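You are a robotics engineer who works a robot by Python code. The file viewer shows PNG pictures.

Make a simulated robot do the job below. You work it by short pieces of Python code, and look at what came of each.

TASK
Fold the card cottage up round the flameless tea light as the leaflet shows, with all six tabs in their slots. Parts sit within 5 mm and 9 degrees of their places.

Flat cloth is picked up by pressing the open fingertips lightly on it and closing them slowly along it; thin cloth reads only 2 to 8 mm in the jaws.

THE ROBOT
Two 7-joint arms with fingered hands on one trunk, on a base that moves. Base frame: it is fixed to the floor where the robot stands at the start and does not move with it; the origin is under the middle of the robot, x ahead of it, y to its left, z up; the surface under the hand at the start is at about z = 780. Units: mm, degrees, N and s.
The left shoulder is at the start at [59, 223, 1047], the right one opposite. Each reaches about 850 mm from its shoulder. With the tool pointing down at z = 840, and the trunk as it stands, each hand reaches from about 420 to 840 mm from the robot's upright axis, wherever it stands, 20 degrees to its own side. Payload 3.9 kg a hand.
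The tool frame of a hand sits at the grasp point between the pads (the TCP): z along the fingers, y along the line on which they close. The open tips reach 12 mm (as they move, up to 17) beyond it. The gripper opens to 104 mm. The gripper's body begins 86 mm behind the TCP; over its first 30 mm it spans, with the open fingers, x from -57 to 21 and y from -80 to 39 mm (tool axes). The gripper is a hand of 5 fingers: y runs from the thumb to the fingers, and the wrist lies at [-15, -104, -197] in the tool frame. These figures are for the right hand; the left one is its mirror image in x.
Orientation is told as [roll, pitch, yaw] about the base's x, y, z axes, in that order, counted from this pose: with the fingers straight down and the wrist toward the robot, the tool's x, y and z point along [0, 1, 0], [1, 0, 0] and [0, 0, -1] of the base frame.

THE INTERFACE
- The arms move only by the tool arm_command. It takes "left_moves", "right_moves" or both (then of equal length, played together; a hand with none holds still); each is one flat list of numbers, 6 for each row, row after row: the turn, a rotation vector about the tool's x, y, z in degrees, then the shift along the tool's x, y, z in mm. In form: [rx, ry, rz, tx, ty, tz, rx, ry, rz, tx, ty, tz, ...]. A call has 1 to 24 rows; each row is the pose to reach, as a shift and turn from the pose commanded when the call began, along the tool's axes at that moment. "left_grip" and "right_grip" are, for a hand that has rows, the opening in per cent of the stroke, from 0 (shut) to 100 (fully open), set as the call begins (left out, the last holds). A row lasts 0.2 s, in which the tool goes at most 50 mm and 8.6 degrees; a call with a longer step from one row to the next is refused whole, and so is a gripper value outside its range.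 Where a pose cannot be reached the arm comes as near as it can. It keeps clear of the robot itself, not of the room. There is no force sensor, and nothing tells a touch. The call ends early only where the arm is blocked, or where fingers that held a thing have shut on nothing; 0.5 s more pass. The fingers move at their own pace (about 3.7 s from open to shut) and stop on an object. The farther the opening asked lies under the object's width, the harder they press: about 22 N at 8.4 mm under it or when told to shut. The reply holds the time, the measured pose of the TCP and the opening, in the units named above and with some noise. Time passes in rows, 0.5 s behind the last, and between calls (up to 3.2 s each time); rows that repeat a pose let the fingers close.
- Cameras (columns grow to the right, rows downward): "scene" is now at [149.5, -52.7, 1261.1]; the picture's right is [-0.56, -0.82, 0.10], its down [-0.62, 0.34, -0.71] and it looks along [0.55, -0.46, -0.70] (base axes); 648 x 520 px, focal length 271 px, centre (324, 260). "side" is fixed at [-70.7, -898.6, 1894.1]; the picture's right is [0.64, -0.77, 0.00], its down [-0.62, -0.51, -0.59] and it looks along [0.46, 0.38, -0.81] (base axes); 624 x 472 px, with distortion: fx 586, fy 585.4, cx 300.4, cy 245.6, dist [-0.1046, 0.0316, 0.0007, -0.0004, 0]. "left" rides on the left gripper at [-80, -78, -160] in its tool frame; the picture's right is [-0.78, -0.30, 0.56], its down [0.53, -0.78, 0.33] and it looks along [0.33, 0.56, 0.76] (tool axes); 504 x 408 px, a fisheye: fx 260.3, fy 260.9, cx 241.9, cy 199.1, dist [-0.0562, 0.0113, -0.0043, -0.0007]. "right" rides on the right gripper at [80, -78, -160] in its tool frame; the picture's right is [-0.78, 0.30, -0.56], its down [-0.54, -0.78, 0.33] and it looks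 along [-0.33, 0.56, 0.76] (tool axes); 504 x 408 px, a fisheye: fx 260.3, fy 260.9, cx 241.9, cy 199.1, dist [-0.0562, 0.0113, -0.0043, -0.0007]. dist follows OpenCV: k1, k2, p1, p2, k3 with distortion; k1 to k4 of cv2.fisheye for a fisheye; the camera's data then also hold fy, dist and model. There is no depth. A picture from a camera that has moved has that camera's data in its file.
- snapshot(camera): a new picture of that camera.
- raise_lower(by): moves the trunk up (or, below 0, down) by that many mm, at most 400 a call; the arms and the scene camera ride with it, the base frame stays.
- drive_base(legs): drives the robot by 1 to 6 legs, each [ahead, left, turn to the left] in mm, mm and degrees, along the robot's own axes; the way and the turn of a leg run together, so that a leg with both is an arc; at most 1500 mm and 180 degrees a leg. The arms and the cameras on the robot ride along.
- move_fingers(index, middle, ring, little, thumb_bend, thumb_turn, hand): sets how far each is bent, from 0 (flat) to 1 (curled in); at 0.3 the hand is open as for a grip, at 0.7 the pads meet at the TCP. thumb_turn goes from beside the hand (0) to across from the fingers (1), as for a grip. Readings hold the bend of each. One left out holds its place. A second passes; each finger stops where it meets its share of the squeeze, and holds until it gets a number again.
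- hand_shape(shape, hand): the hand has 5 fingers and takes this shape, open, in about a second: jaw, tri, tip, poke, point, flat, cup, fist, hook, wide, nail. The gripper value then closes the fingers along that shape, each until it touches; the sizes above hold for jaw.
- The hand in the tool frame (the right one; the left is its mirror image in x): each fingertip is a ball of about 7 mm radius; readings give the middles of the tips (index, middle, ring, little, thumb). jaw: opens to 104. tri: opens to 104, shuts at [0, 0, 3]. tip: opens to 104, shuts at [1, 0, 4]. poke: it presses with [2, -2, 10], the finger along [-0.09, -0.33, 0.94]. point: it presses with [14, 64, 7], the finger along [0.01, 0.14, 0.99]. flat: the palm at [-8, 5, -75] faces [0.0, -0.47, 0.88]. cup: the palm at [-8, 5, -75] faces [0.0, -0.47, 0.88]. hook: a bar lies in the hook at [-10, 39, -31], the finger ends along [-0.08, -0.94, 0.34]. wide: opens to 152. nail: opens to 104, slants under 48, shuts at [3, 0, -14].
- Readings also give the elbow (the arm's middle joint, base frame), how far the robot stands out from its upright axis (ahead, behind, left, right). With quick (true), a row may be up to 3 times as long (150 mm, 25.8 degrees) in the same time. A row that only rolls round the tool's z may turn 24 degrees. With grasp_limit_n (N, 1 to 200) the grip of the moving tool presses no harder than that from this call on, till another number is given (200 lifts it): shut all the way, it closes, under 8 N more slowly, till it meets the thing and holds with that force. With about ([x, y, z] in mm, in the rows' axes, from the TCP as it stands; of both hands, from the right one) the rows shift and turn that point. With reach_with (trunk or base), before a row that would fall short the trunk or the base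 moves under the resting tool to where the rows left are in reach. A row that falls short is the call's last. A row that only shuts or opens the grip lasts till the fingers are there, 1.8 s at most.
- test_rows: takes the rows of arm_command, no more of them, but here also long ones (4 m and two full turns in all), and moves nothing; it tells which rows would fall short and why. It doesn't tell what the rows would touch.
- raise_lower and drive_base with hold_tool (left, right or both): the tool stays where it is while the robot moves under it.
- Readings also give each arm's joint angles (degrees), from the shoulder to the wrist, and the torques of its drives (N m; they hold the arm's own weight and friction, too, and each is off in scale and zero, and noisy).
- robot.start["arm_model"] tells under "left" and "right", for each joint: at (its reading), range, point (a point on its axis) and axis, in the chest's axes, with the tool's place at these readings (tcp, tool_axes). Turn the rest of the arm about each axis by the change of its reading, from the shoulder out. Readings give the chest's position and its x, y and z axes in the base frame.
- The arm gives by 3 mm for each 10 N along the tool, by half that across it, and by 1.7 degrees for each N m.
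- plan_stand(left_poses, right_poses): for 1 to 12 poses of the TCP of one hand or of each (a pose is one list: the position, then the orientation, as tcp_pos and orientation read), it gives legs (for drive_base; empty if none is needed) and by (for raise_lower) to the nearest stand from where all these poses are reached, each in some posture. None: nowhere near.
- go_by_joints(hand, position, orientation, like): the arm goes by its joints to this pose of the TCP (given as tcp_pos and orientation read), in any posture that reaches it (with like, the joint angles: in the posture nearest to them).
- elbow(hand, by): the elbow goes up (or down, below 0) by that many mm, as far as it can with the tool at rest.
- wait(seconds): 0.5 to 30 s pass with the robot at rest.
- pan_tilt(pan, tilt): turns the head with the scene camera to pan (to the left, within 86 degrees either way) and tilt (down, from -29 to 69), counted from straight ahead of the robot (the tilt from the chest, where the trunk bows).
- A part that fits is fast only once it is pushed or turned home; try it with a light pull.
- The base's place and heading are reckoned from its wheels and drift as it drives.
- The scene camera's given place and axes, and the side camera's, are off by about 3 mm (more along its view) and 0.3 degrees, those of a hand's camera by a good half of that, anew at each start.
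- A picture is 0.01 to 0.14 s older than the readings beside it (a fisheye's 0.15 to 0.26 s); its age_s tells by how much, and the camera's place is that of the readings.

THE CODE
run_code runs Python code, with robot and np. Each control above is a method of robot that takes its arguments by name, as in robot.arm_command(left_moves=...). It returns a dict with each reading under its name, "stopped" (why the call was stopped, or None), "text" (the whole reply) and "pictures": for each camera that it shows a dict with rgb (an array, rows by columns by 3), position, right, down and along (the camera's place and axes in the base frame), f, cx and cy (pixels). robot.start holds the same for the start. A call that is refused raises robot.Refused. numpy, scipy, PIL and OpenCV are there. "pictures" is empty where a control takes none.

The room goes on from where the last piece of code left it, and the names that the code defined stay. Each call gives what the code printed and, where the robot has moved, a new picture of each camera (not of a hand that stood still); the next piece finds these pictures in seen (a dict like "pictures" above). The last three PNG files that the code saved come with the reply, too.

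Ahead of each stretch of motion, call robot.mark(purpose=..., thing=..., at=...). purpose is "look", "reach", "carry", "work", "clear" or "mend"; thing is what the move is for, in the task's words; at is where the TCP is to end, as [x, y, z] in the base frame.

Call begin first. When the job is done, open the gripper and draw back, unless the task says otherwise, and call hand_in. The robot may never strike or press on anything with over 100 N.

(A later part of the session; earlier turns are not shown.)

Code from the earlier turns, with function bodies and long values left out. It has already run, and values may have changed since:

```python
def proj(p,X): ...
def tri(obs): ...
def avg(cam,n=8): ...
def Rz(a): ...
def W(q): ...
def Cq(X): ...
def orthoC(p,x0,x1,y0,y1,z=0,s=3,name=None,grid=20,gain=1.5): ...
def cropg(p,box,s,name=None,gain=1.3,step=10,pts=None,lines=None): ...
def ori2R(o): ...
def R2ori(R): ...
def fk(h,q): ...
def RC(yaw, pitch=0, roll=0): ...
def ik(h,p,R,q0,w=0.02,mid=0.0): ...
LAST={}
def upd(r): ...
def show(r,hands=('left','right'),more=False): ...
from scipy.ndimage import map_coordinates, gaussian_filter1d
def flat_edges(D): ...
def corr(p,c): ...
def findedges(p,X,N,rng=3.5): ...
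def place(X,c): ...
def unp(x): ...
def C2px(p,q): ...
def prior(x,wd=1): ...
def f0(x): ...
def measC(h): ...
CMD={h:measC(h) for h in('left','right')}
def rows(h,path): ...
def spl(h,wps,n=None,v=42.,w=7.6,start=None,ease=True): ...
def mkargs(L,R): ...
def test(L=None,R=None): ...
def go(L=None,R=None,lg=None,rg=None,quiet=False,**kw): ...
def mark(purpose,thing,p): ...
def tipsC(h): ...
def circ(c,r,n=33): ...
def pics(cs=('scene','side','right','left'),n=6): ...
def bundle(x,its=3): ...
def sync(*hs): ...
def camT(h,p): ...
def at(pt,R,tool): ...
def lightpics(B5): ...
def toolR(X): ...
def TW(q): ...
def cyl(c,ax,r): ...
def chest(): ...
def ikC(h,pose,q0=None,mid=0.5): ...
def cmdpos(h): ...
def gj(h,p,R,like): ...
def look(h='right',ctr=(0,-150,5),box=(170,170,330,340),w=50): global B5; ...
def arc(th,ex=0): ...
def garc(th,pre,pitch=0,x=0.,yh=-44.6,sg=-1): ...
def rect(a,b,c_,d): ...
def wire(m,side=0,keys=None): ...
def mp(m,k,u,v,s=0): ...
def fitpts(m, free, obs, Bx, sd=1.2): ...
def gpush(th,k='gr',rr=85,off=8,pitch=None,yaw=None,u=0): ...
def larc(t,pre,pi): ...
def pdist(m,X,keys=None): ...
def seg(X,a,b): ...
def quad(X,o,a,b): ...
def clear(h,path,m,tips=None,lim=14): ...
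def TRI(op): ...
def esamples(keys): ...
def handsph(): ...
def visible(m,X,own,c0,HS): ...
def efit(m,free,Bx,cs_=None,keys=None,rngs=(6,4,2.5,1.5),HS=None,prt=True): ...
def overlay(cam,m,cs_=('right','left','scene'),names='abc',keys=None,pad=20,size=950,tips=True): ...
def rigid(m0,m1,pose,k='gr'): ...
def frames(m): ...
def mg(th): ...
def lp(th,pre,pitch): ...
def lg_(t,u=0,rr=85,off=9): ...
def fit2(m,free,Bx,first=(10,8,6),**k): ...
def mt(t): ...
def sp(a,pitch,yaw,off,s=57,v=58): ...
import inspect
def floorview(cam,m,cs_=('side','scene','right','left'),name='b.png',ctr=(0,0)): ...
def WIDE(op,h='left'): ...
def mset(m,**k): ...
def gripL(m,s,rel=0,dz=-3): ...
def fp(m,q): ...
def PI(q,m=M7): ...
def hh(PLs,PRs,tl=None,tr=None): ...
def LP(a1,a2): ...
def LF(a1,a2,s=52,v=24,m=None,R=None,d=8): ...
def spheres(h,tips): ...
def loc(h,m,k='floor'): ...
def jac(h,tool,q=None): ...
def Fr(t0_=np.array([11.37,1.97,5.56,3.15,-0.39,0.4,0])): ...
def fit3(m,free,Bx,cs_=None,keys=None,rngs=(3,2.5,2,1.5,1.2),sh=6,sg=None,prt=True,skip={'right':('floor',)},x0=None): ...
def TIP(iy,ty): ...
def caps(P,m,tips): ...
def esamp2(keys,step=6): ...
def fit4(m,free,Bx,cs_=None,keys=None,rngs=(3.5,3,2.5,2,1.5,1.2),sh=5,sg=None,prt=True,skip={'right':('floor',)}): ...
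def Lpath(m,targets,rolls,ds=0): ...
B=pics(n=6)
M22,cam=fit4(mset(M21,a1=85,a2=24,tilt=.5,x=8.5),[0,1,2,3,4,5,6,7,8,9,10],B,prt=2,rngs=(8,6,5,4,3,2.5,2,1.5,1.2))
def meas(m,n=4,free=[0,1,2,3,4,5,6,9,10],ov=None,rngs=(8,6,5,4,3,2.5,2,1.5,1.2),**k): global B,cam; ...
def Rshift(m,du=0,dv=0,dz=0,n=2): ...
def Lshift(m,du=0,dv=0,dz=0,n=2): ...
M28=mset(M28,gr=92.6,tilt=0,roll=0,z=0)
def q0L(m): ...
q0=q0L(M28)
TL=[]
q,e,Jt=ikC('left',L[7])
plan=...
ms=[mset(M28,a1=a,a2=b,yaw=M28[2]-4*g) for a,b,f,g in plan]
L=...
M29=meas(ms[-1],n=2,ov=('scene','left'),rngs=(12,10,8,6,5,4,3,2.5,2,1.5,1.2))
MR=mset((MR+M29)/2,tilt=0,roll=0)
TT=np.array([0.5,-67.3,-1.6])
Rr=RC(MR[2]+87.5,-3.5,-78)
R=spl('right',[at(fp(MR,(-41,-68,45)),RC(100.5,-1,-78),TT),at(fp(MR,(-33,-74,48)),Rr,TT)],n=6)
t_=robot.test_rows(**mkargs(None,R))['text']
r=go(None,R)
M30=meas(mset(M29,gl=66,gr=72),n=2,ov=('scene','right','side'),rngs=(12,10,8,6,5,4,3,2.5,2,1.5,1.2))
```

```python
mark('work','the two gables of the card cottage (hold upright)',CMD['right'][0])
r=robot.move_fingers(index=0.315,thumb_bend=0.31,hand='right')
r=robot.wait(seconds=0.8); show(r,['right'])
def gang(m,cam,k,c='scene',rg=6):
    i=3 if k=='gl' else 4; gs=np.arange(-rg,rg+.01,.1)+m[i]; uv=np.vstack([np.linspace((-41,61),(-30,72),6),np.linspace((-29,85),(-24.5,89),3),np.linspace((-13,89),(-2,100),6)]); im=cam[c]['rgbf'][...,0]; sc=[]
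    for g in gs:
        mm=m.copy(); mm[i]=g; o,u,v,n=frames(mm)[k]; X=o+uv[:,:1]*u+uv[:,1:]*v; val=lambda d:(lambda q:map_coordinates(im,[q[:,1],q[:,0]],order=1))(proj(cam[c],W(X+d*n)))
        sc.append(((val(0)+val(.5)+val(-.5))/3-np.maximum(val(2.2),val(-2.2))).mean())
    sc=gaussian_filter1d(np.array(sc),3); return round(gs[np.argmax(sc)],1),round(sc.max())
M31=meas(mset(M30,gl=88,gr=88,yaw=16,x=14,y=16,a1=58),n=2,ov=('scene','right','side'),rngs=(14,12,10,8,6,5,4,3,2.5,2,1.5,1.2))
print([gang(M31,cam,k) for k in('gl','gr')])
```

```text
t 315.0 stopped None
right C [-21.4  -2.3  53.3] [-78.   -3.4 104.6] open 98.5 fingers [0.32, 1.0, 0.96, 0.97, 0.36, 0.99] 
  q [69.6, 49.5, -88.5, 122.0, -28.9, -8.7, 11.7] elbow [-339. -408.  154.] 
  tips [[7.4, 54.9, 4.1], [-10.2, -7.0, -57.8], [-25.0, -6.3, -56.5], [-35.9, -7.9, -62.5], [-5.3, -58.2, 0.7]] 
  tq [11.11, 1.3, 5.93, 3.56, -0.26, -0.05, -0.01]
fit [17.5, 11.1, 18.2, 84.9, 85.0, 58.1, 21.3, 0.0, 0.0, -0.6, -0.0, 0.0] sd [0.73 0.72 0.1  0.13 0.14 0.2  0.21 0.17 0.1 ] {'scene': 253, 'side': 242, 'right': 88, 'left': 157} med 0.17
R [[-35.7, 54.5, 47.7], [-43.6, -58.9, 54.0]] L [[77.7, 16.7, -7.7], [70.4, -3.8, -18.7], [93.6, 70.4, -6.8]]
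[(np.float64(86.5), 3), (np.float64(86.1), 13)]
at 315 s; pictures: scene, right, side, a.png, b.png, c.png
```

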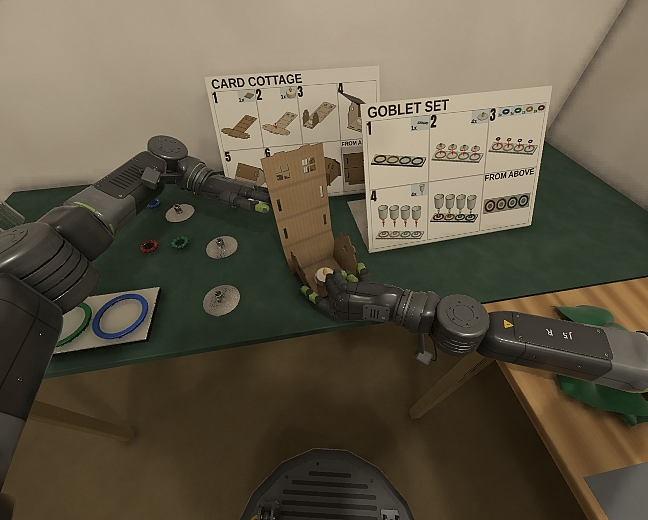

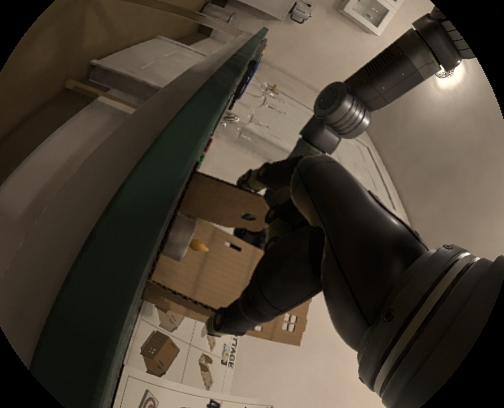

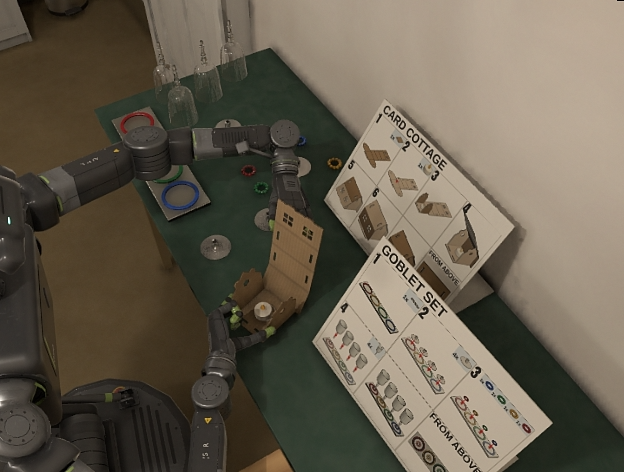

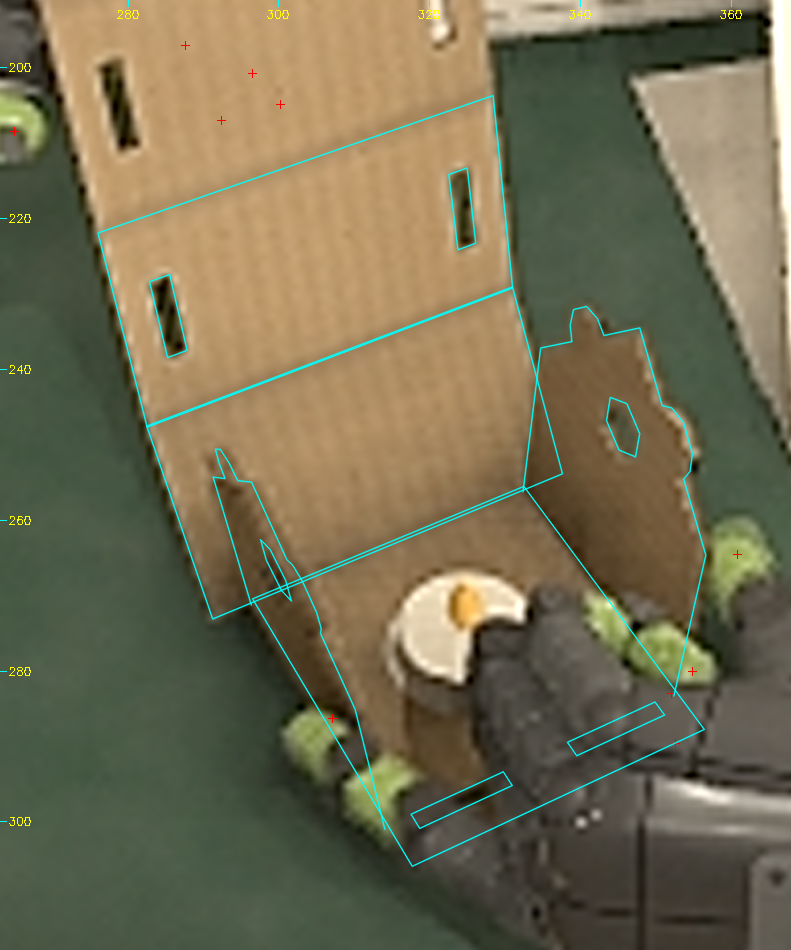

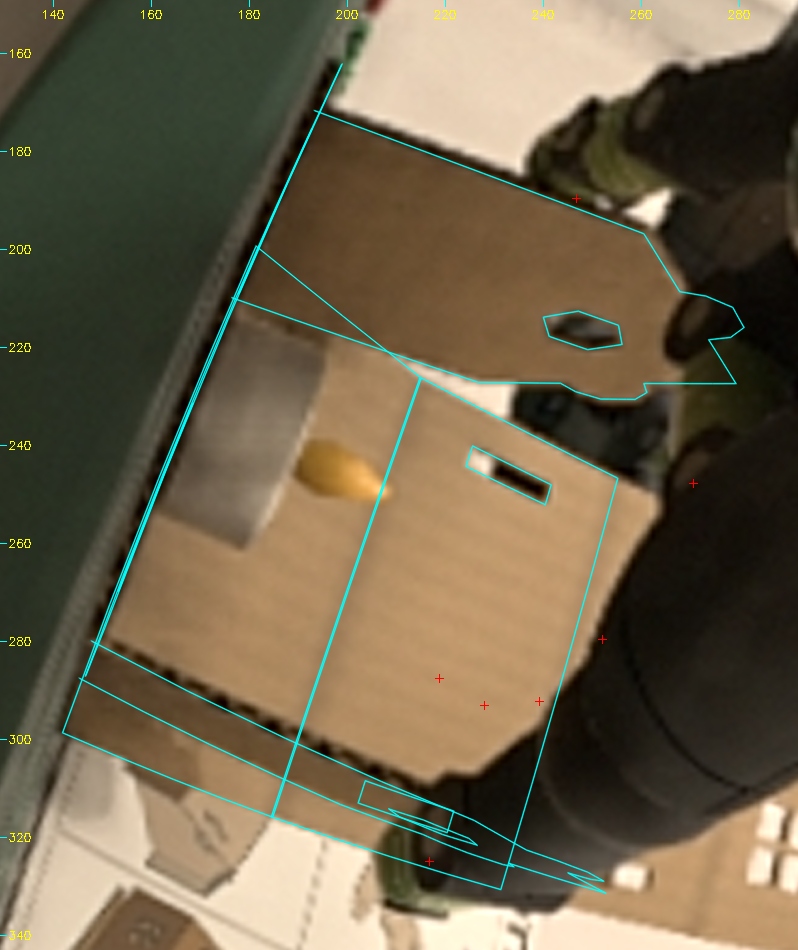

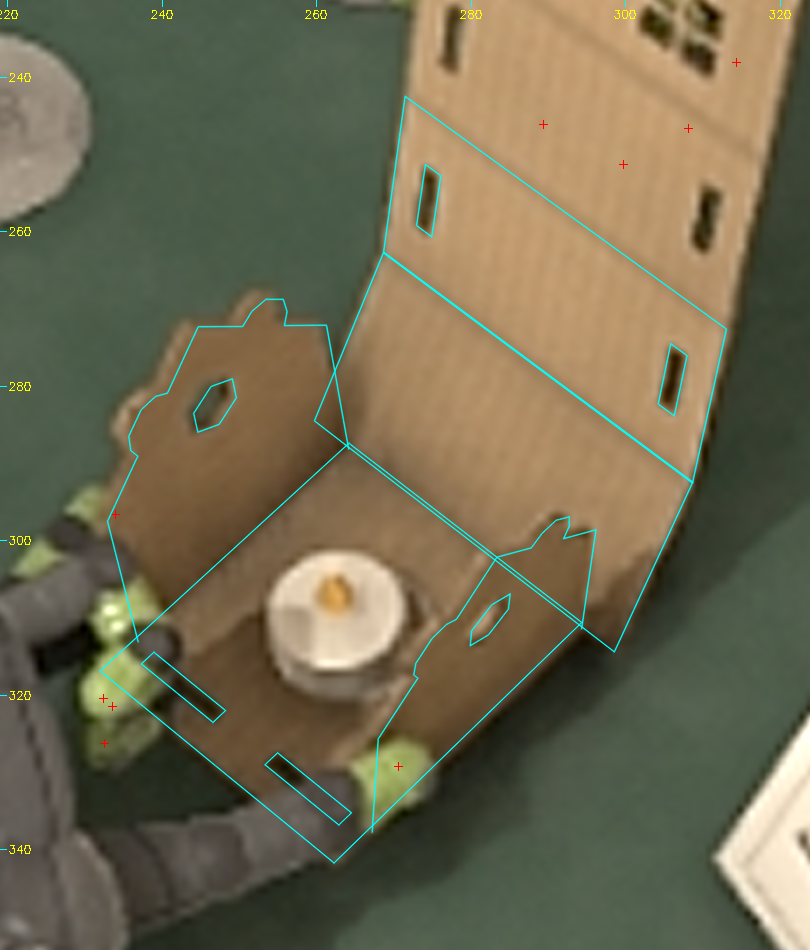

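```python
t_=M31[9]
L=Lpath(M31,[(60,21.3,t_),(64,21.4,t_),(69,21.6,t_),(74,22,t_),(78,22.5,t_),(81,23,t_),(82.5,23.5,t_),(83,23.5,t_)],[-25]*8,ds=-6)
mark('work','the first roof half of the card cottage (onto the rear tabs)',L[-1][0])
r=robot.move_fingers(index=0.345,thumb_bend=0.34,hand='right')
r=go(L); show(r,['right'])
M32=meas(mset(M31,gl=89,gr=89,a1=82,a2=23.5,x=16.5),n=2,ov=('scene','right','left'),rngs=(12,10,8,6,5,4,3,2.5,2,1.5,1.2))
print([gang(M32,cam,k) for k in('gl','gr')])
```

```text
left err [-1.9 -0.4  0.6] [ 0.1 -0.   0.2]
t 319.1 stopped None
left C [ 53.5 117.7  70.9] [-25.  -21.9 -94.8] open 39.4 fingers [0.0, 0.0, 0.0, 0.0, 0.7, 0.0] 
  q [84.8, 40.6, -76.7, 66.4, 141.6, -80.0, -60.7] elbow [-92. 439. 206.] 
  tips [[-10.5, 96.1, -23.9], [10.6, 106.7, -17.9], [33.4, 96.9, -24.6], [55.6, 75.8, -35.3], [-41.8, 55.3, -46.1]] 
  tq [16.75, 2.31, 7.24, 2.39, 1.13, -0.01, -0.03]
t 319.1 stopped None
right C [-21.5  -2.1  53.1] [-78.   -3.4 104.6] open 95.6 fingers [0.37, 1.0, 0.96, 0.97, 0.22, 0.97] 
  q [69.3, 49.4, -88.4, 121.8, -29.0, -8.5, 11.7] elbow [-337. -406.  155.] 
  tips [[4.7, 47.6, 6.1], [-10.2, -7.0, -57.8], [-25.0, -6.3, -56.5], [-35.9, -7.9, -62.5], [-0.4, -62.7, 0.3]] 
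  tq [11.9, 1.67, 6.07, 3.35, -0.2, -0.23, 0.0]
fit [15.9, 7.8, 18.4, 93.4, 83.9, 81.1, 23.9, 0.0, 0.0, 1.5, 0.0, 0.0] sd [0.76 0.76 0.1  0.14 0.18 0.21 0.26 0.19 0.1 ] {'scene': 247, 'side': 197, 'right': 61, 'left': 116} med 0.19
R [[-29.2, 49.9, 48.3], [-41.0, -60.0, 48.3]] L [[68.1, 19.3, -7.3], [56.5, -1.2, -13.5], [82.5, 73.0, -13.9]]
[(np.float64(94.7), 10), (np.float64(85.8), 11)]
at 319 s; pictures: scene, right, left, side, a.png, b.png, c.png
```

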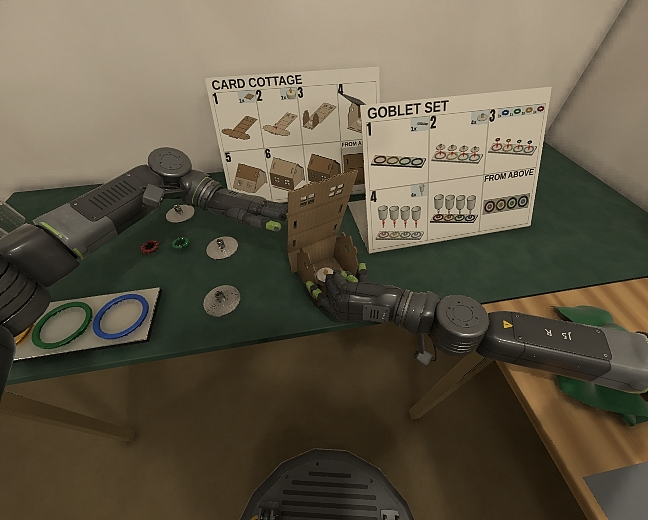

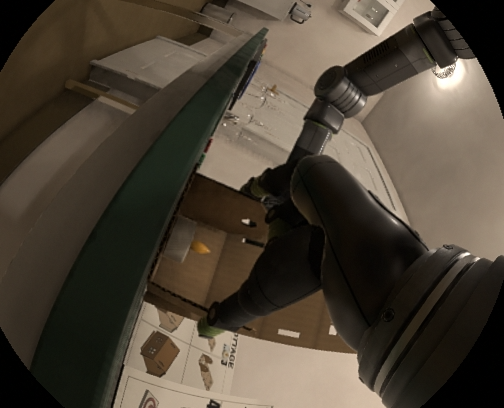

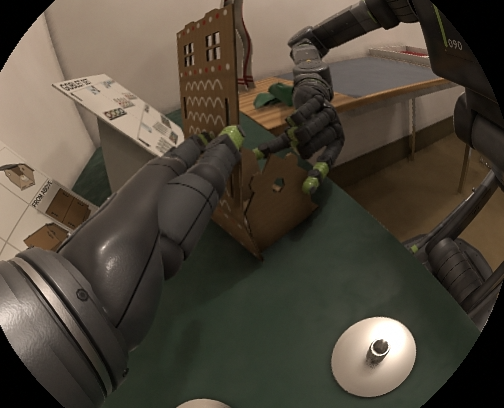

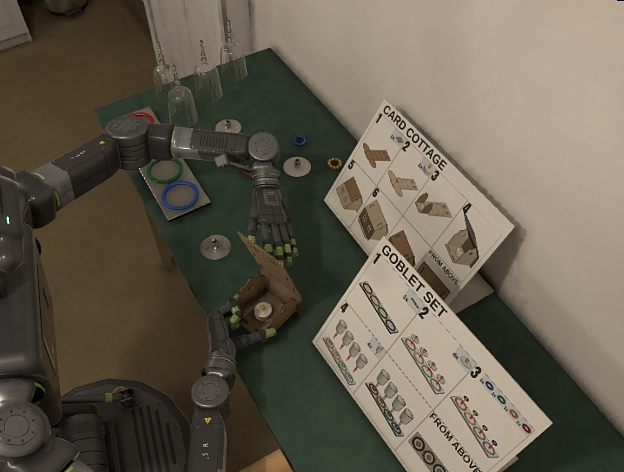

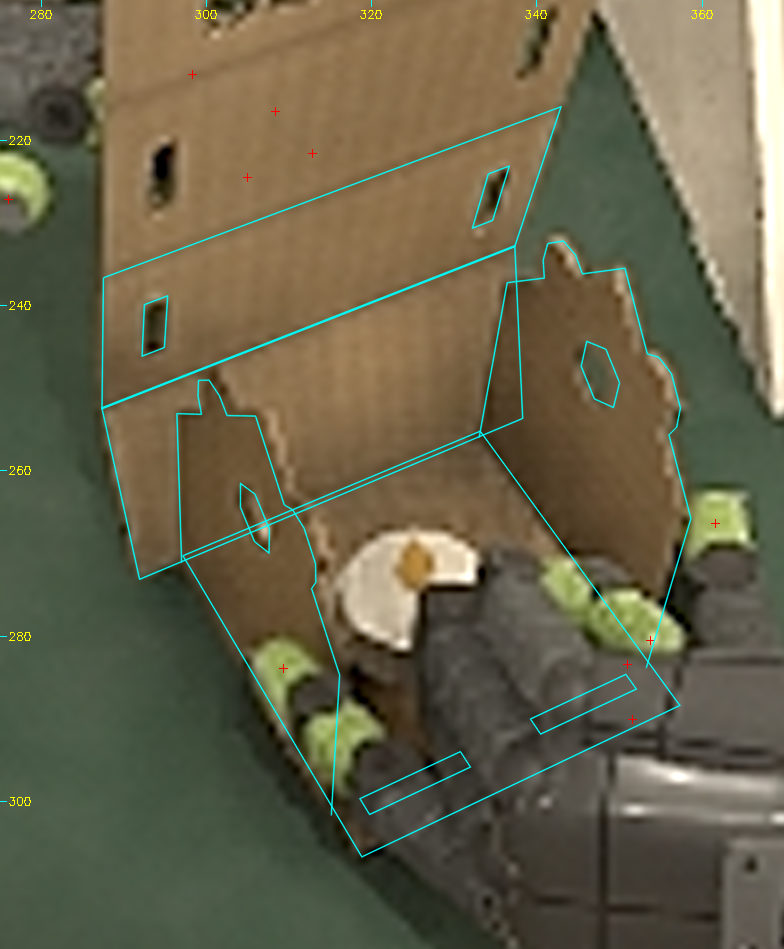

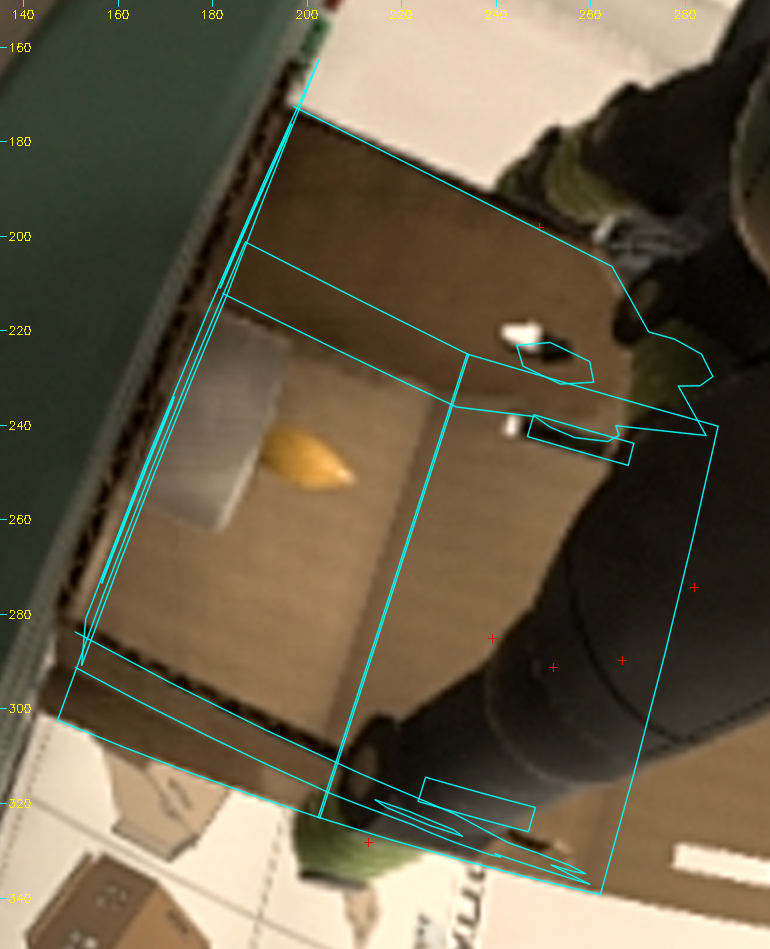

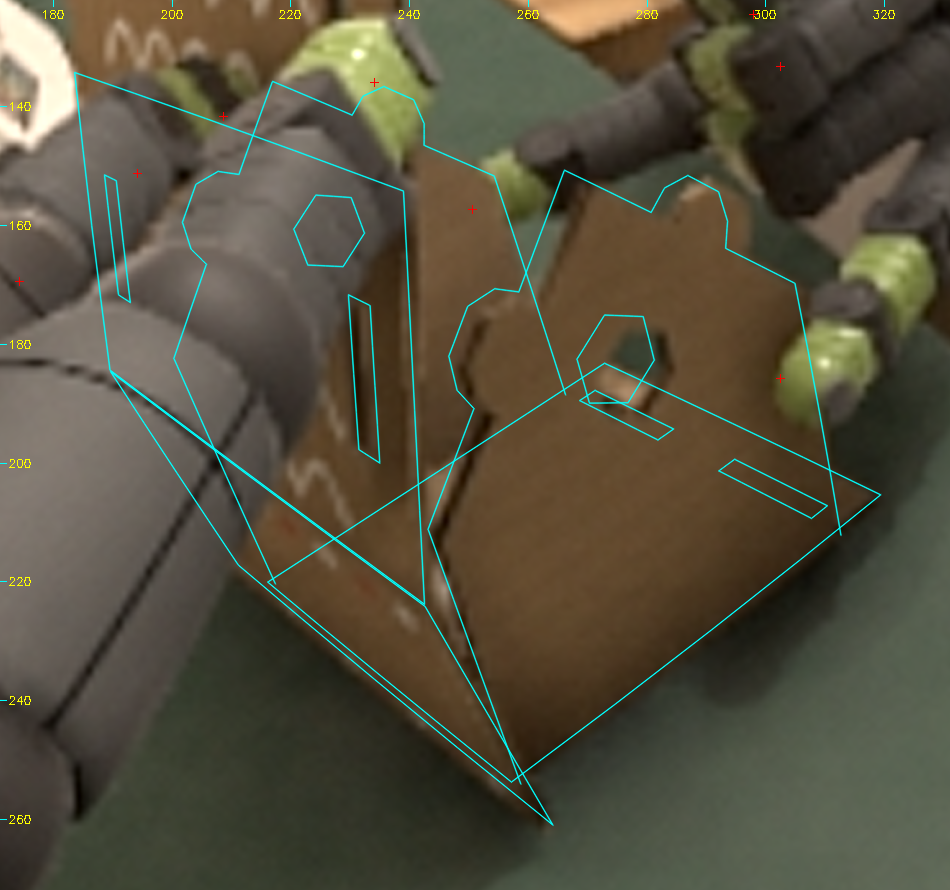

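```python
B=pics(n=2)
for init in(M32,mset(M32,x=17,tilt=2.5,a1=80),mset(M32,x=15,y=9,tilt=1,a1=81,gl=94.5,gr=85.5)):
    M32,cam=fit4(init,[0,1,2,3,4,5,6,7,9,10],B,prt=2,rngs=(4,3,2.5,2,1.5,1.2),sh=7); print(loc('right',M32)[[0,4]].tolist(),[gang(M32,cam,k) for k in('gl','gr')])
overlay(cam,M32,cs_=('scene','right','left'),pad=12)
```

```text
fit [16.0, 7.8, 18.4, 93.4, 83.9, 80.8, 24.5, -0.5, 0.0, 1.5, 0.0, 0.0] sd [0.76 0.76 0.1  0.14 0.18 0.26 0.45 0.31 0.19 0.1 ] {'scene': 248, 'side': 195, 'right': 60, 'left': 120} med 0.19
   {'scene': ([0.4, -0.3, -0.8], [-0.09, 0.09, 0.01]), 'side': ([-0.6, 0.8, -0.9], [-0.03, 0.08, 0.29]), 'right': ([-2.7, 0.8, 0.2], [-0.0, -0.34, 0.21]), 'left': ([1.5, 0.2, -0.8], [0.09, 0.11, 0.08])}
[[-29.3, 49.9, 48.3], [-41.1, -60.0, 48.3]] [(np.float64(94.7), 10), (np.float64(85.8), 11)]
fit [16.2, 8.1, 18.4, 93.4, 83.9, 80.8, 24.5, -0.5, 0.0, 1.5, 0.0, 0.0] sd [0.76 0.76 0.1  0.14 0.18 0.25 0.44 0.31 0.19 0.11] {'scene': 248, 'side': 195, 'right': 59, 'left': 119} med 0.2
   {'scene': ([0.2, -0.3, -0.9], [-0.07, 0.09, -0.01]), 'side': ([-0.5, 0.7, -0.8], [-0.03, 0.08, 0.32]), 'right': ([-2.8, 0.7, 0.3], [0.0, -0.35, 0.2]), 'left': ([1.4, -0.0, -0.5], [0.04, 0.07, 0.07])}
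[[-29.5, 49.7, 48.3], [-41.3, -60.2, 48.3]] [(np.float64(94.7), 10), (np.float64(85.8), 11)]
fit [15.8, 8.0, 18.3, 93.5, 83.9, 80.9, 24.6, -0.4, 0.0, 1.2, 0.1, 0.0] sd [0.76 0.77 0.1  0.14 0.18 0.26 0.44 0.31 0.19 0.11] {'scene': 246, 'side': 194, 'right': 56, 'left': 117} med 0.2
   {'scene': ([0.3, -0.3, -0.7], [-0.12, 0.09, -0.0]), 'side': ([-0.6, 0.9, -0.5], [-0.04, 0.07, 0.34]), 'right': ([-1.8, 1.1, 0.4], [-0.03, -0.14, 0.11]), 'left': ([1.6, 0.3, -0.5], [0.07, 0.13, 0.04])}
[[-29.4, 49.6, 48.4], [-41.1, -60.3, 48.4]] [(np.float64(94.8), 10), (np.float64(85.7), 12)]
at 319 s; pictures: a.png, b.png, c.png
```

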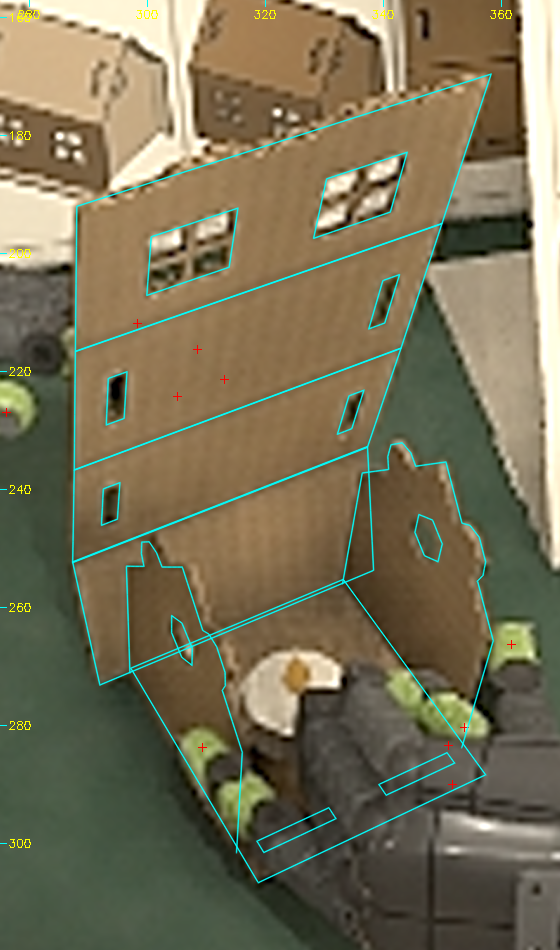

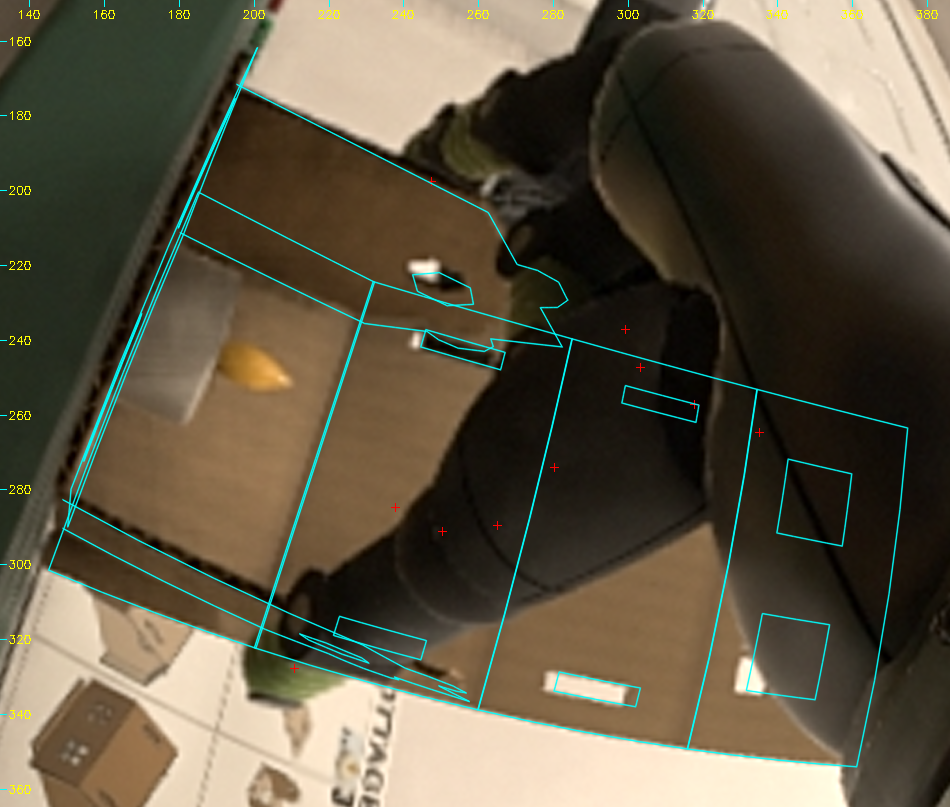

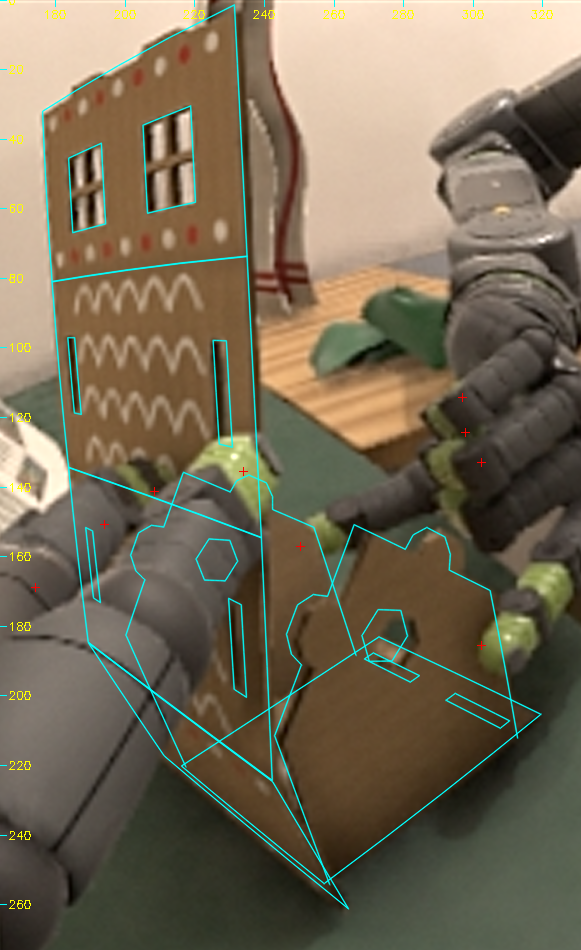

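```python
FIT4=inspect.getsource(fit4).replace("    mm,cam=un(x_)\n    if prt:","    mm,cam=un(x_); SC[0]=float(np.exp(-.5*f(x_)**2).sum())\n    if prt:"); SC=[0]; exec(FIT4)
def fitm(m,B,free=[0,1,2,3,4,5,6,9,10],tilts=(-2.5,0,2.5,5),rngs=(6,4,3,2.5,2,1.5,1.2),**k):
    m,cam=fit4(m,free,B,rngs=rngs,prt=False,**k); best=(SC[0],m,cam); sc=[round(SC[0])]
    for t in tilts:
        if not t: continue
        mi=mset(m,tilt=m[9]+t,a1=m[5]-t); d=mp(m,'r1',0,0)-mp(mi,'r1',0,0); mi[:2]+=d[:2]
        mm,cam=fit4(mi,free,B,rngs=(4,3,2.5,2,1.5,1.2),prt=False,sh=7,**k); sc.append(round(SC[0]))
        if SC[0]>best[0]: best=(SC[0],mm,cam)
    print(sc); return fit4(best[1],free,B,prt=2,rngs=(3,2.5,2,1.5,1.2),**k)
M32,cam=fitm(M32,B,tilts=(2,3.5,5)); print(loc('right',M32)[[0,4]].tolist(),loc('left',M32,'r1')[[0,1]].tolist(),[gang(M32,cam,k) for k in('gl','gr')])
overlay(cam,M32,cs_=('scene','right','left'),keys=['floor','gl','gr','back','r1'],pad=12)
```

```text
[509, 511, 494, 474]
fit [16.2, 8.0, 18.4, 93.4, 83.9, 80.9, 24.4, -0.4, 0.0, 1.5, 0.0, 0.0] sd [0.76 0.77 0.1  0.14 0.18 0.21 0.25 0.19 0.1 ] {'scene': 246, 'side': 195, 'right': 60, 'left': 119} med 0.2
   {'scene': ([0.3, -0.4, -0.8], [-0.1, 0.09, 0.01]), 'side': ([-0.7, 0.9, -0.7], [-0.03, 0.08, 0.3]), 'right': ([-2.9, 0.7, 0.3], [0.0, -0.36, 0.21]), 'left': ([1.6, 0.1, -0.6], [0.06, 0.07, 0.07])}
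[[-29.5, 49.8, 48.3], [-41.3, -60.1, 48.3]] [[68.3, 19.2, -7.2], [56.7, -1.3, -13.4]] [(np.float64(94.7), 10), (np.float64(85.7), 11)]
at 319 s; pictures: a.png, b.png, c.png
```

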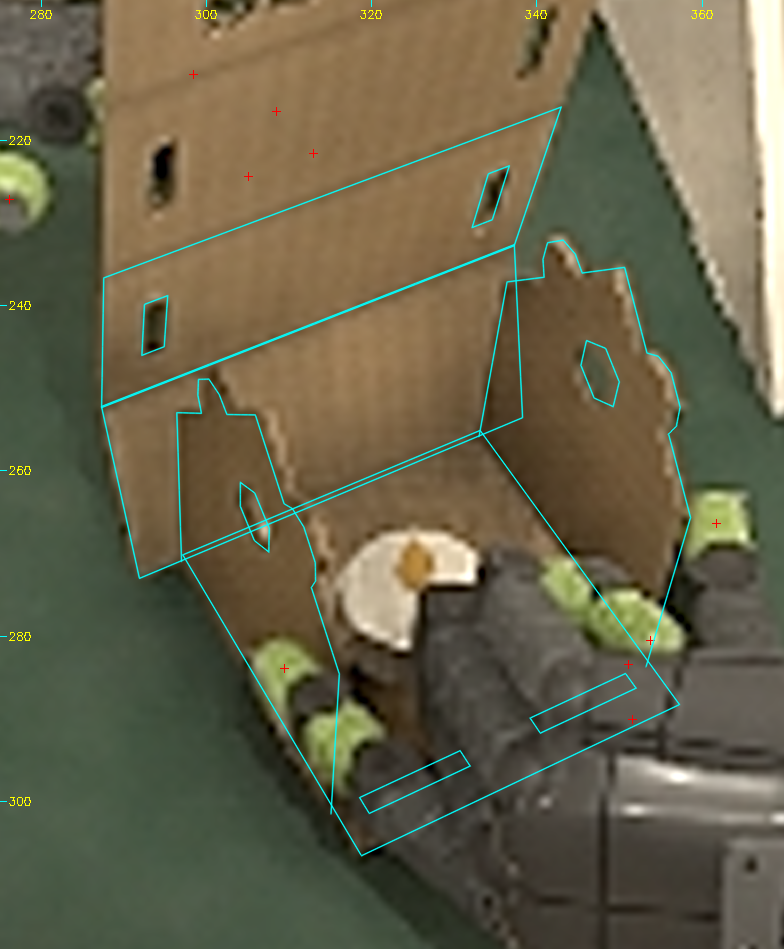

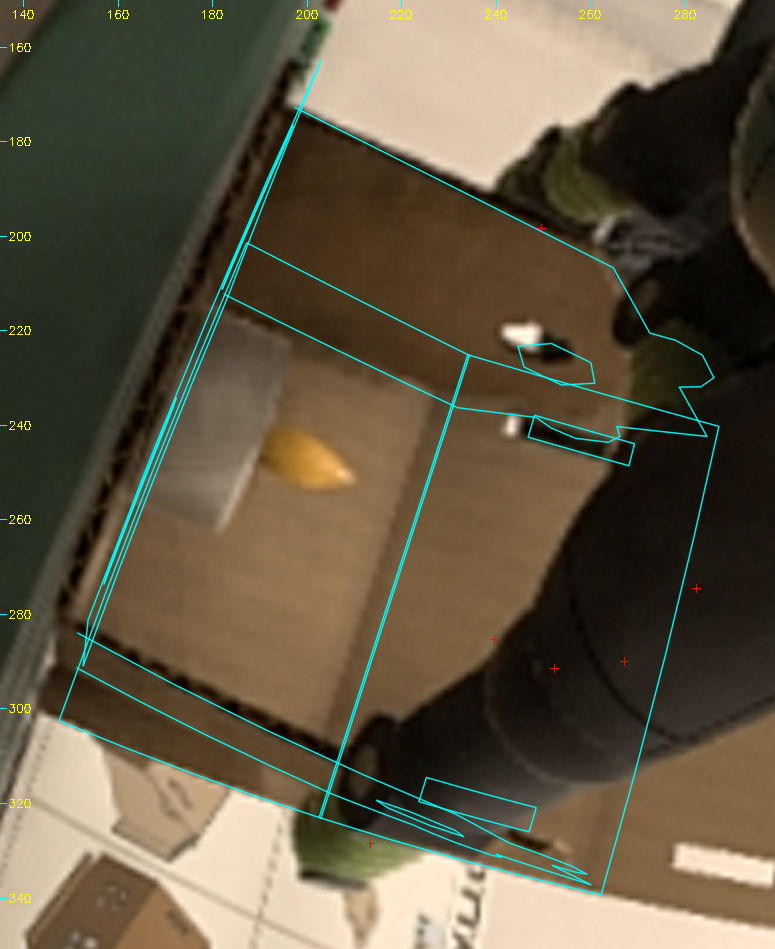

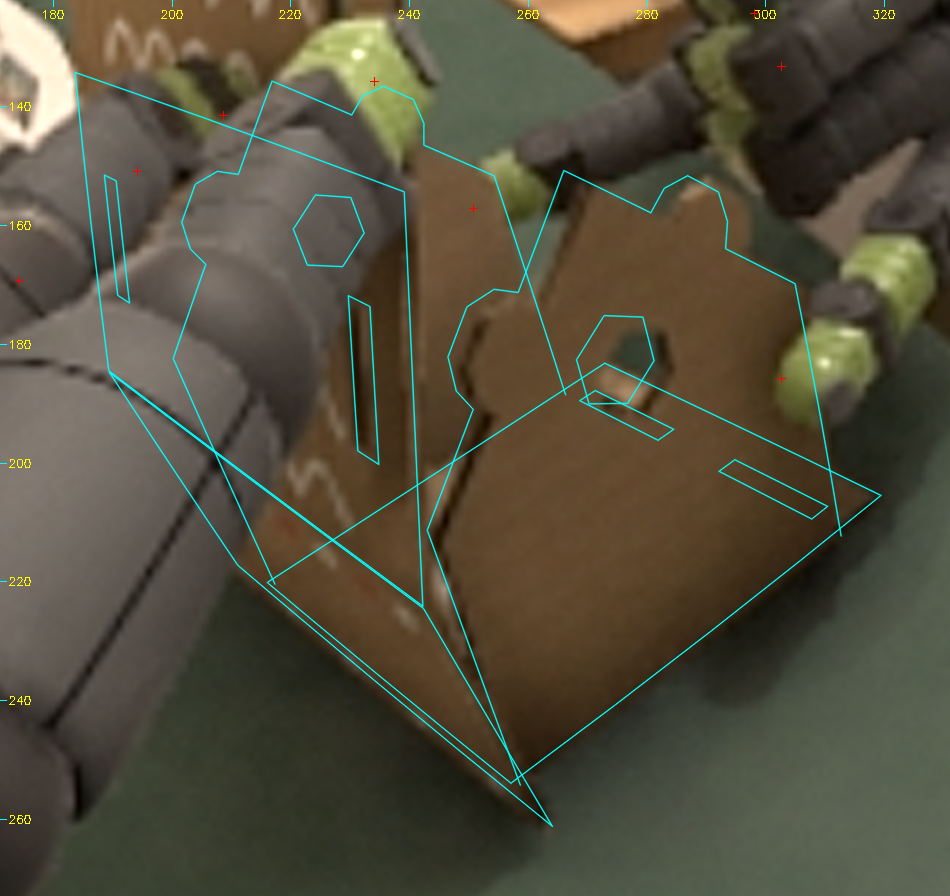

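```python
Ms,cs2=fit4(M32,[0,1,2,3,4,5,6,9,10,11],B,cs_=['scene','side'],prt=2)
overlay({c:B[c] for c in B},Ms,cs_=('right','left'),names='ab',pad=12)
for dx in(0,-3,-5):
  for dz in(0,-2):
    mm,cc=fit4(mset(M32,x=M32[0]+dx,y=M32[1]+dx*.33,z=dz,a2=M32[6]+dx*.4),[0,1,2,3,4,5,6,9,10,11],B,prt=2,sh=7); print(dx,dz,round(SC[0]))
print(LAST['chest position'],LAST['robot x, y, heading'],LAST['chest axes'])
```

```text
fit [17.8, 8.8, 18.6, 93.9, 83.7, 82.2, 23.1, -0.4, 0.0, 1.4, -0.2, 0.3] sd [1.94 2.01 0.17 0.16 0.19 0.28 0.44 0.32 0.17 1.6 ] {'scene': 246, 'side': 198} med 0.15
   {'scene': ([-0.0, -0.4, -0.2], [-0.03, 0.03, -0.17]), 'side': ([-0.4, 0.9, 0.8], [-0.0, 0.07, 0.06])}
fit [16.1, 7.5, 18.4, 93.6, 84.0, 81.5, 24.1, -0.4, 0.0, 1.2, -0.0, 1.9] sd [0.76 0.77 0.1  0.14 0.18 0.21 0.27 0.21 0.11 0.84] {'scene': 247, 'side': 195, 'right': 54, 'left': 114} med 0.18
   {'scene': ([0.4, -0.7, -1.1], [-0.02, 0.12, 0.04]), 'side': ([-0.7, 0.9, -0.4], [-0.01, 0.08, 0.23]), 'right': ([-2.3, 1.1, 0.1], [-0.02, -0.33, 0.13]), 'left': ([1.4, -0.4, -1.5], [0.21, 0.12, 0.02])}
0 0 515
fit [16.2, 8.0, 18.4, 93.5, 84.0, 81.1, 24.4, -0.4, 0.0, 1.2, 0.0, 1.8] sd [0.77 0.78 0.1  0.14 0.18 0.21 0.27 0.21 0.11 0.83] {'scene': 248, 'side': 197, 'right': 55, 'left': 117} med 0.2
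   {'scene': ([0.1, -0.8, -1.1], [-0.03, 0.1, 0.02]), 'side': ([-0.5, 0.7, -0.7], [0.01, 0.08, 0.26]), 'right': ([-2.3, 0.9, 0.3], [-0.02, -0.33, 0.14]), 'left': ([1.4, -0.6, -0.9], [0.16, 0.02, 0.05])}
0 -2 513
fit [16.2, 8.0, 18.4, 93.4, 84.0, 80.9, 24.5, -0.4, 0.0, 1.3, 0.0, 1.9] sd [0.77 0.77 0.1  0.14 0.18 0.21 0.26 0.21 0.11 0.83] {'scene': 247, 'side': 196, 'right': 55, 'left': 116} med 0.2
   {'scene': ([-0.0, -0.4, -1.0], [0.04, 0.1, -0.0]), 'side': ([-0.1, 0.2, -0.6], [-0.0, 0.06, 0.29]), 'right': ([-2.1, 0.7, 0.3], [-0.05, -0.3, 0.16]), 'left': ([1.1, -0.8, -0.8], [0.14, 0.01, 0.02])}
-3 0 506
fit [16.2, 8.0, 18.4, 93.4, 84.0, 80.8, 24.6, -0.4, 0.0, 1.3, 0.0, 1.8] sd [0.76 0.77 0.1  0.14 0.18 0.21 0.26 0.2  0.11 0.83] {'scene': 246, 'side': 194, 'right': 56, 'left': 116} med 0.2
   {'scene': ([-0.0, -0.4, -0.9], [0.04, 0.09, -0.0]), 'side': ([-0.1, 0.3, -0.6], [0.0, 0.06, 0.27]), 'right': ([-2.1, 0.7, 0.2], [-0.04, -0.31, 0.15]), 'left': ([1.1, -0.8, -0.9], [0.14, 0.02, 0.02])}
-3 -2 504
fit [16.0, 7.9, 18.3, 93.4, 84.1, 80.8, 24.5, -0.4, 0.0, 1.4, 0.0, 1.7] sd [0.76 0.77 0.1  0.14 0.18 0.2  0.26 0.2  0.11 0.83] {'scene': 243, 'side': 196, 'right': 56, 'left': 118} med 0.19
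   {'scene': ([-0.0, -0.2, -0.9], [0.04, 0.1, 0.01]), 'side': ([-0.0, 0.2, -0.5], [-0.01, 0.05, 0.3]), 'right': ([-2.0, 0.8, 0.3], [-0.05, -0.28, 0.16]), 'left': ([1.2, -0.8, -0.8], [0.14, 0.04, 0.01])}
-5 0 507
fit [16.0, 7.9, 18.4, 93.4, 84.0, 80.8, 24.5, -0.4, 0.0, 1.4, 0.0, 1.6] sd [0.77 0.77 0.1  0.14 0.18 0.2  0.26 0.2  0.11 0.83] {'scene': 246, 'side': 195, 'right': 56, 'left': 118} med 0.2
   {'scene': ([-0.0, -0.4, -1.1], [0.02, 0.11, -0.01]), 'side': ([-0.2, 0.4, -0.6], [-0.01, 0.06, 0.29]), 'right': ([-2.2, 0.8, 0.3], [-0.04, -0.29, 0.16]), 'left': ([1.2, -0.7, -0.8], [0.14, 0.04, 0.03])}
-5 -2 506
[-51.3, -192.5, 1053.4] [-66.7, -178.2, -32.8] [[0.829, -0.5322, -0.1717], [0.5402, 0.8416, -0.0002], [0.1446, -0.0925, 0.9851]]
at 319 s; pictures: a.png, b.png
```

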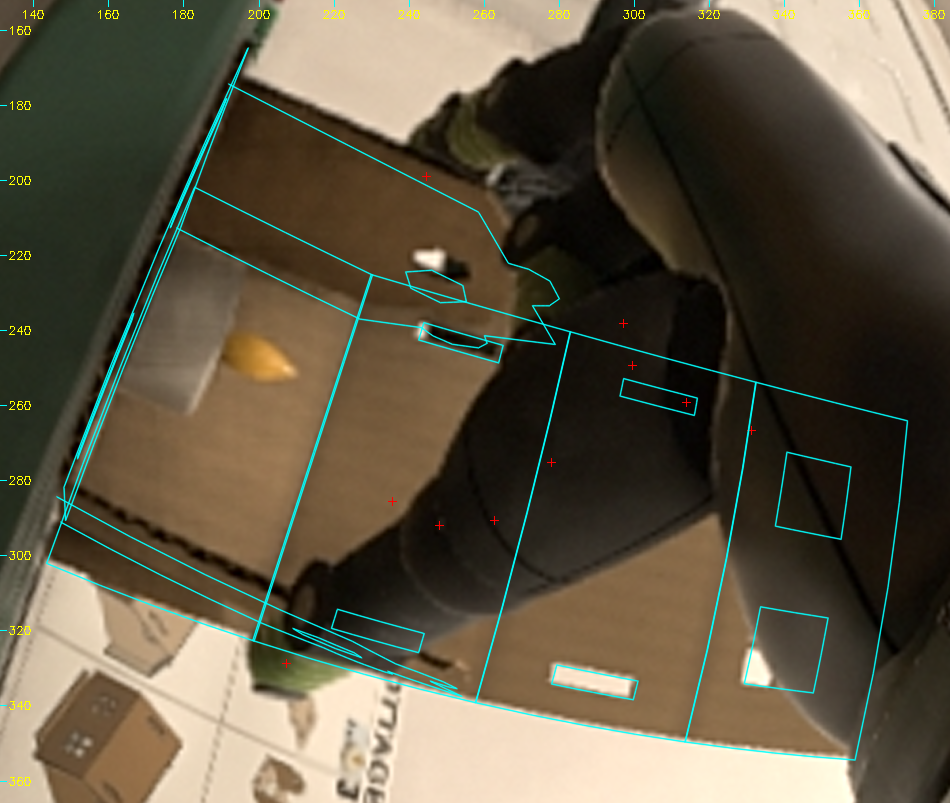

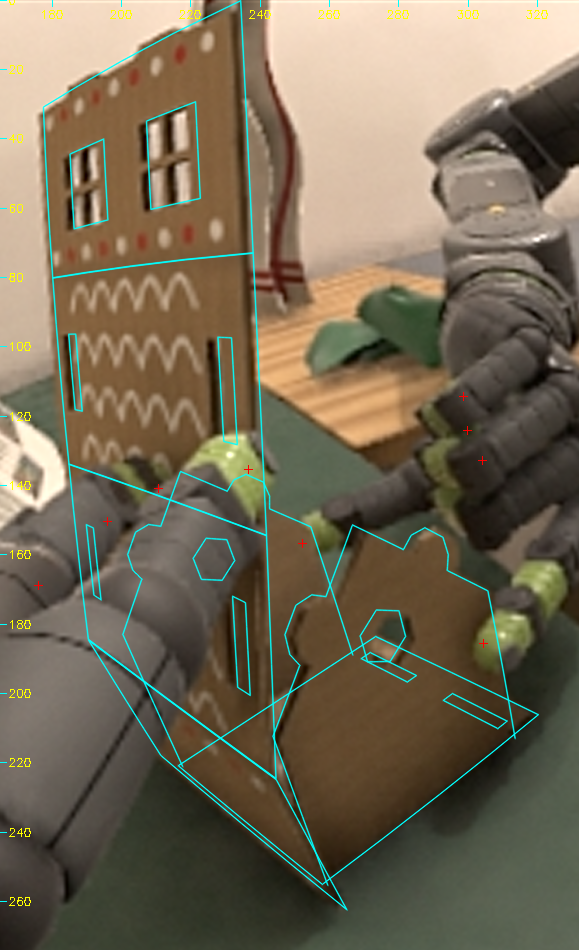

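```python
for gl,gr,t in[(90.5,86.5,1.5),(91,86,3.5),(93.5,84,4)]:
    mm,cc=fit4(mset(M32,gl=gl,gr=gr,tilt=t,a1=82.4-t),[0,1,2,3,4,5,9,10,11],B,prt=2,sh=7,keys=['floor','gl','gr','back'],sg={'left':(2,.3),'right':(2,.3)}); print(round(SC[0]))
    if gl==91: Mx,cx=mm,cc
Mx,cx=fit4(mset(Mx,a2=106.8-Mx[5]-Mx[9]),[0,1,2,3,4,5,6,7,9,10,11],B,prt=2,sh=7,sg={'left':(2,.3),'right':(2,.3)}); print(round(SC[0]))
overlay(cx,Mx,cs_=('side','right','left'),pad=12)
```

```text
fit [18.6, 10.6, 18.6, 92.8, 84.9, 80.3, 24.4, -0.4, 0.0, 3.8, -0.1, -1.3] sd [1.27 1.35 0.2  0.32 0.36 0.37 0.28 0.34 1.31] {'scene': 96, 'side': 76, 'right': 40, 'left': 45} med 0.21
   {'scene': ([-0.8, 0.9, 0.1], [-0.14, -0.06, -0.03]), 'side': ([-0.4, -0.4, -0.8], [0.07, 0.02, 0.12]), 'right': ([0.2, 2.2, 2.6], [0.03, 0.16, 0.4]), 'left': ([0.5, -1.5, 3.0], [-0.02, -0.0, -0.06])}
212
fit [18.7, 10.6, 18.6, 92.8, 84.8, 80.3, 24.4, -0.4, 0.0, 3.8, -0.2, -1.2] sd [1.27 1.35 0.2  0.32 0.36 0.37 0.28 0.34 1.31] {'scene': 96, 'side': 76, 'right': 40, 'left': 45} med 0.21
   {'scene': ([-0.8, 0.9, 0.1], [-0.14, -0.06, -0.04]), 'side': ([-0.4, -0.4, -0.8], [0.07, 0.02, 0.13]), 'right': ([0.2, 2.3, 2.6], [0.04, 0.17, 0.43]), 'left': ([0.5, -1.5, 3.0], [-0.02, -0.0, -0.05])}
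212
fit [18.6, 10.7, 18.6, 92.9, 84.8, 80.3, 24.4, -0.4, 0.0, 3.8, -0.2, -1.3] sd [1.27 1.35 0.2  0.33 0.36 0.36 0.28 0.34 1.31] {'scene': 96, 'side': 76, 'right': 39, 'left': 45} med 0.2
   {'scene': ([-0.7, 0.9, 0.0], [-0.14, -0.07, -0.01]), 'side': ([-0.4, -0.4, -0.7], [0.07, 0.02, 0.13]), 'right': ([0.2, 2.3, 2.7], [0.06, 0.15, 0.37]), 'left': ([0.5, -1.5, 3.0], [-0.02, 0.0, -0.06])}
211
fit [17.0, 8.6, 18.5, 93.4, 83.9, 80.9, 24.2, -0.4, 0.0, 1.6, -0.0, 0.1] sd [1.19 1.21 0.13 0.14 0.18 0.26 0.45 0.31 0.22 0.13 1.12] {'scene': 247, 'side': 195, 'right': 57, 'left': 122} med 0.19
   {'scene': ([-0.1, -0.5, -0.7], [-0.04, 0.04, -0.05]), 'side': ([-0.4, 0.5, -0.9], [0.0, 0.08, 0.22]), 'right': ([-3.8, 0.9, 0.9], [0.12, -0.28, 0.17]), 'left': ([1.9, -0.2, -0.6], [-0.02, -0.15, 0.07])}
514
at 319 s; pictures: a.png, b.png, c.png
```

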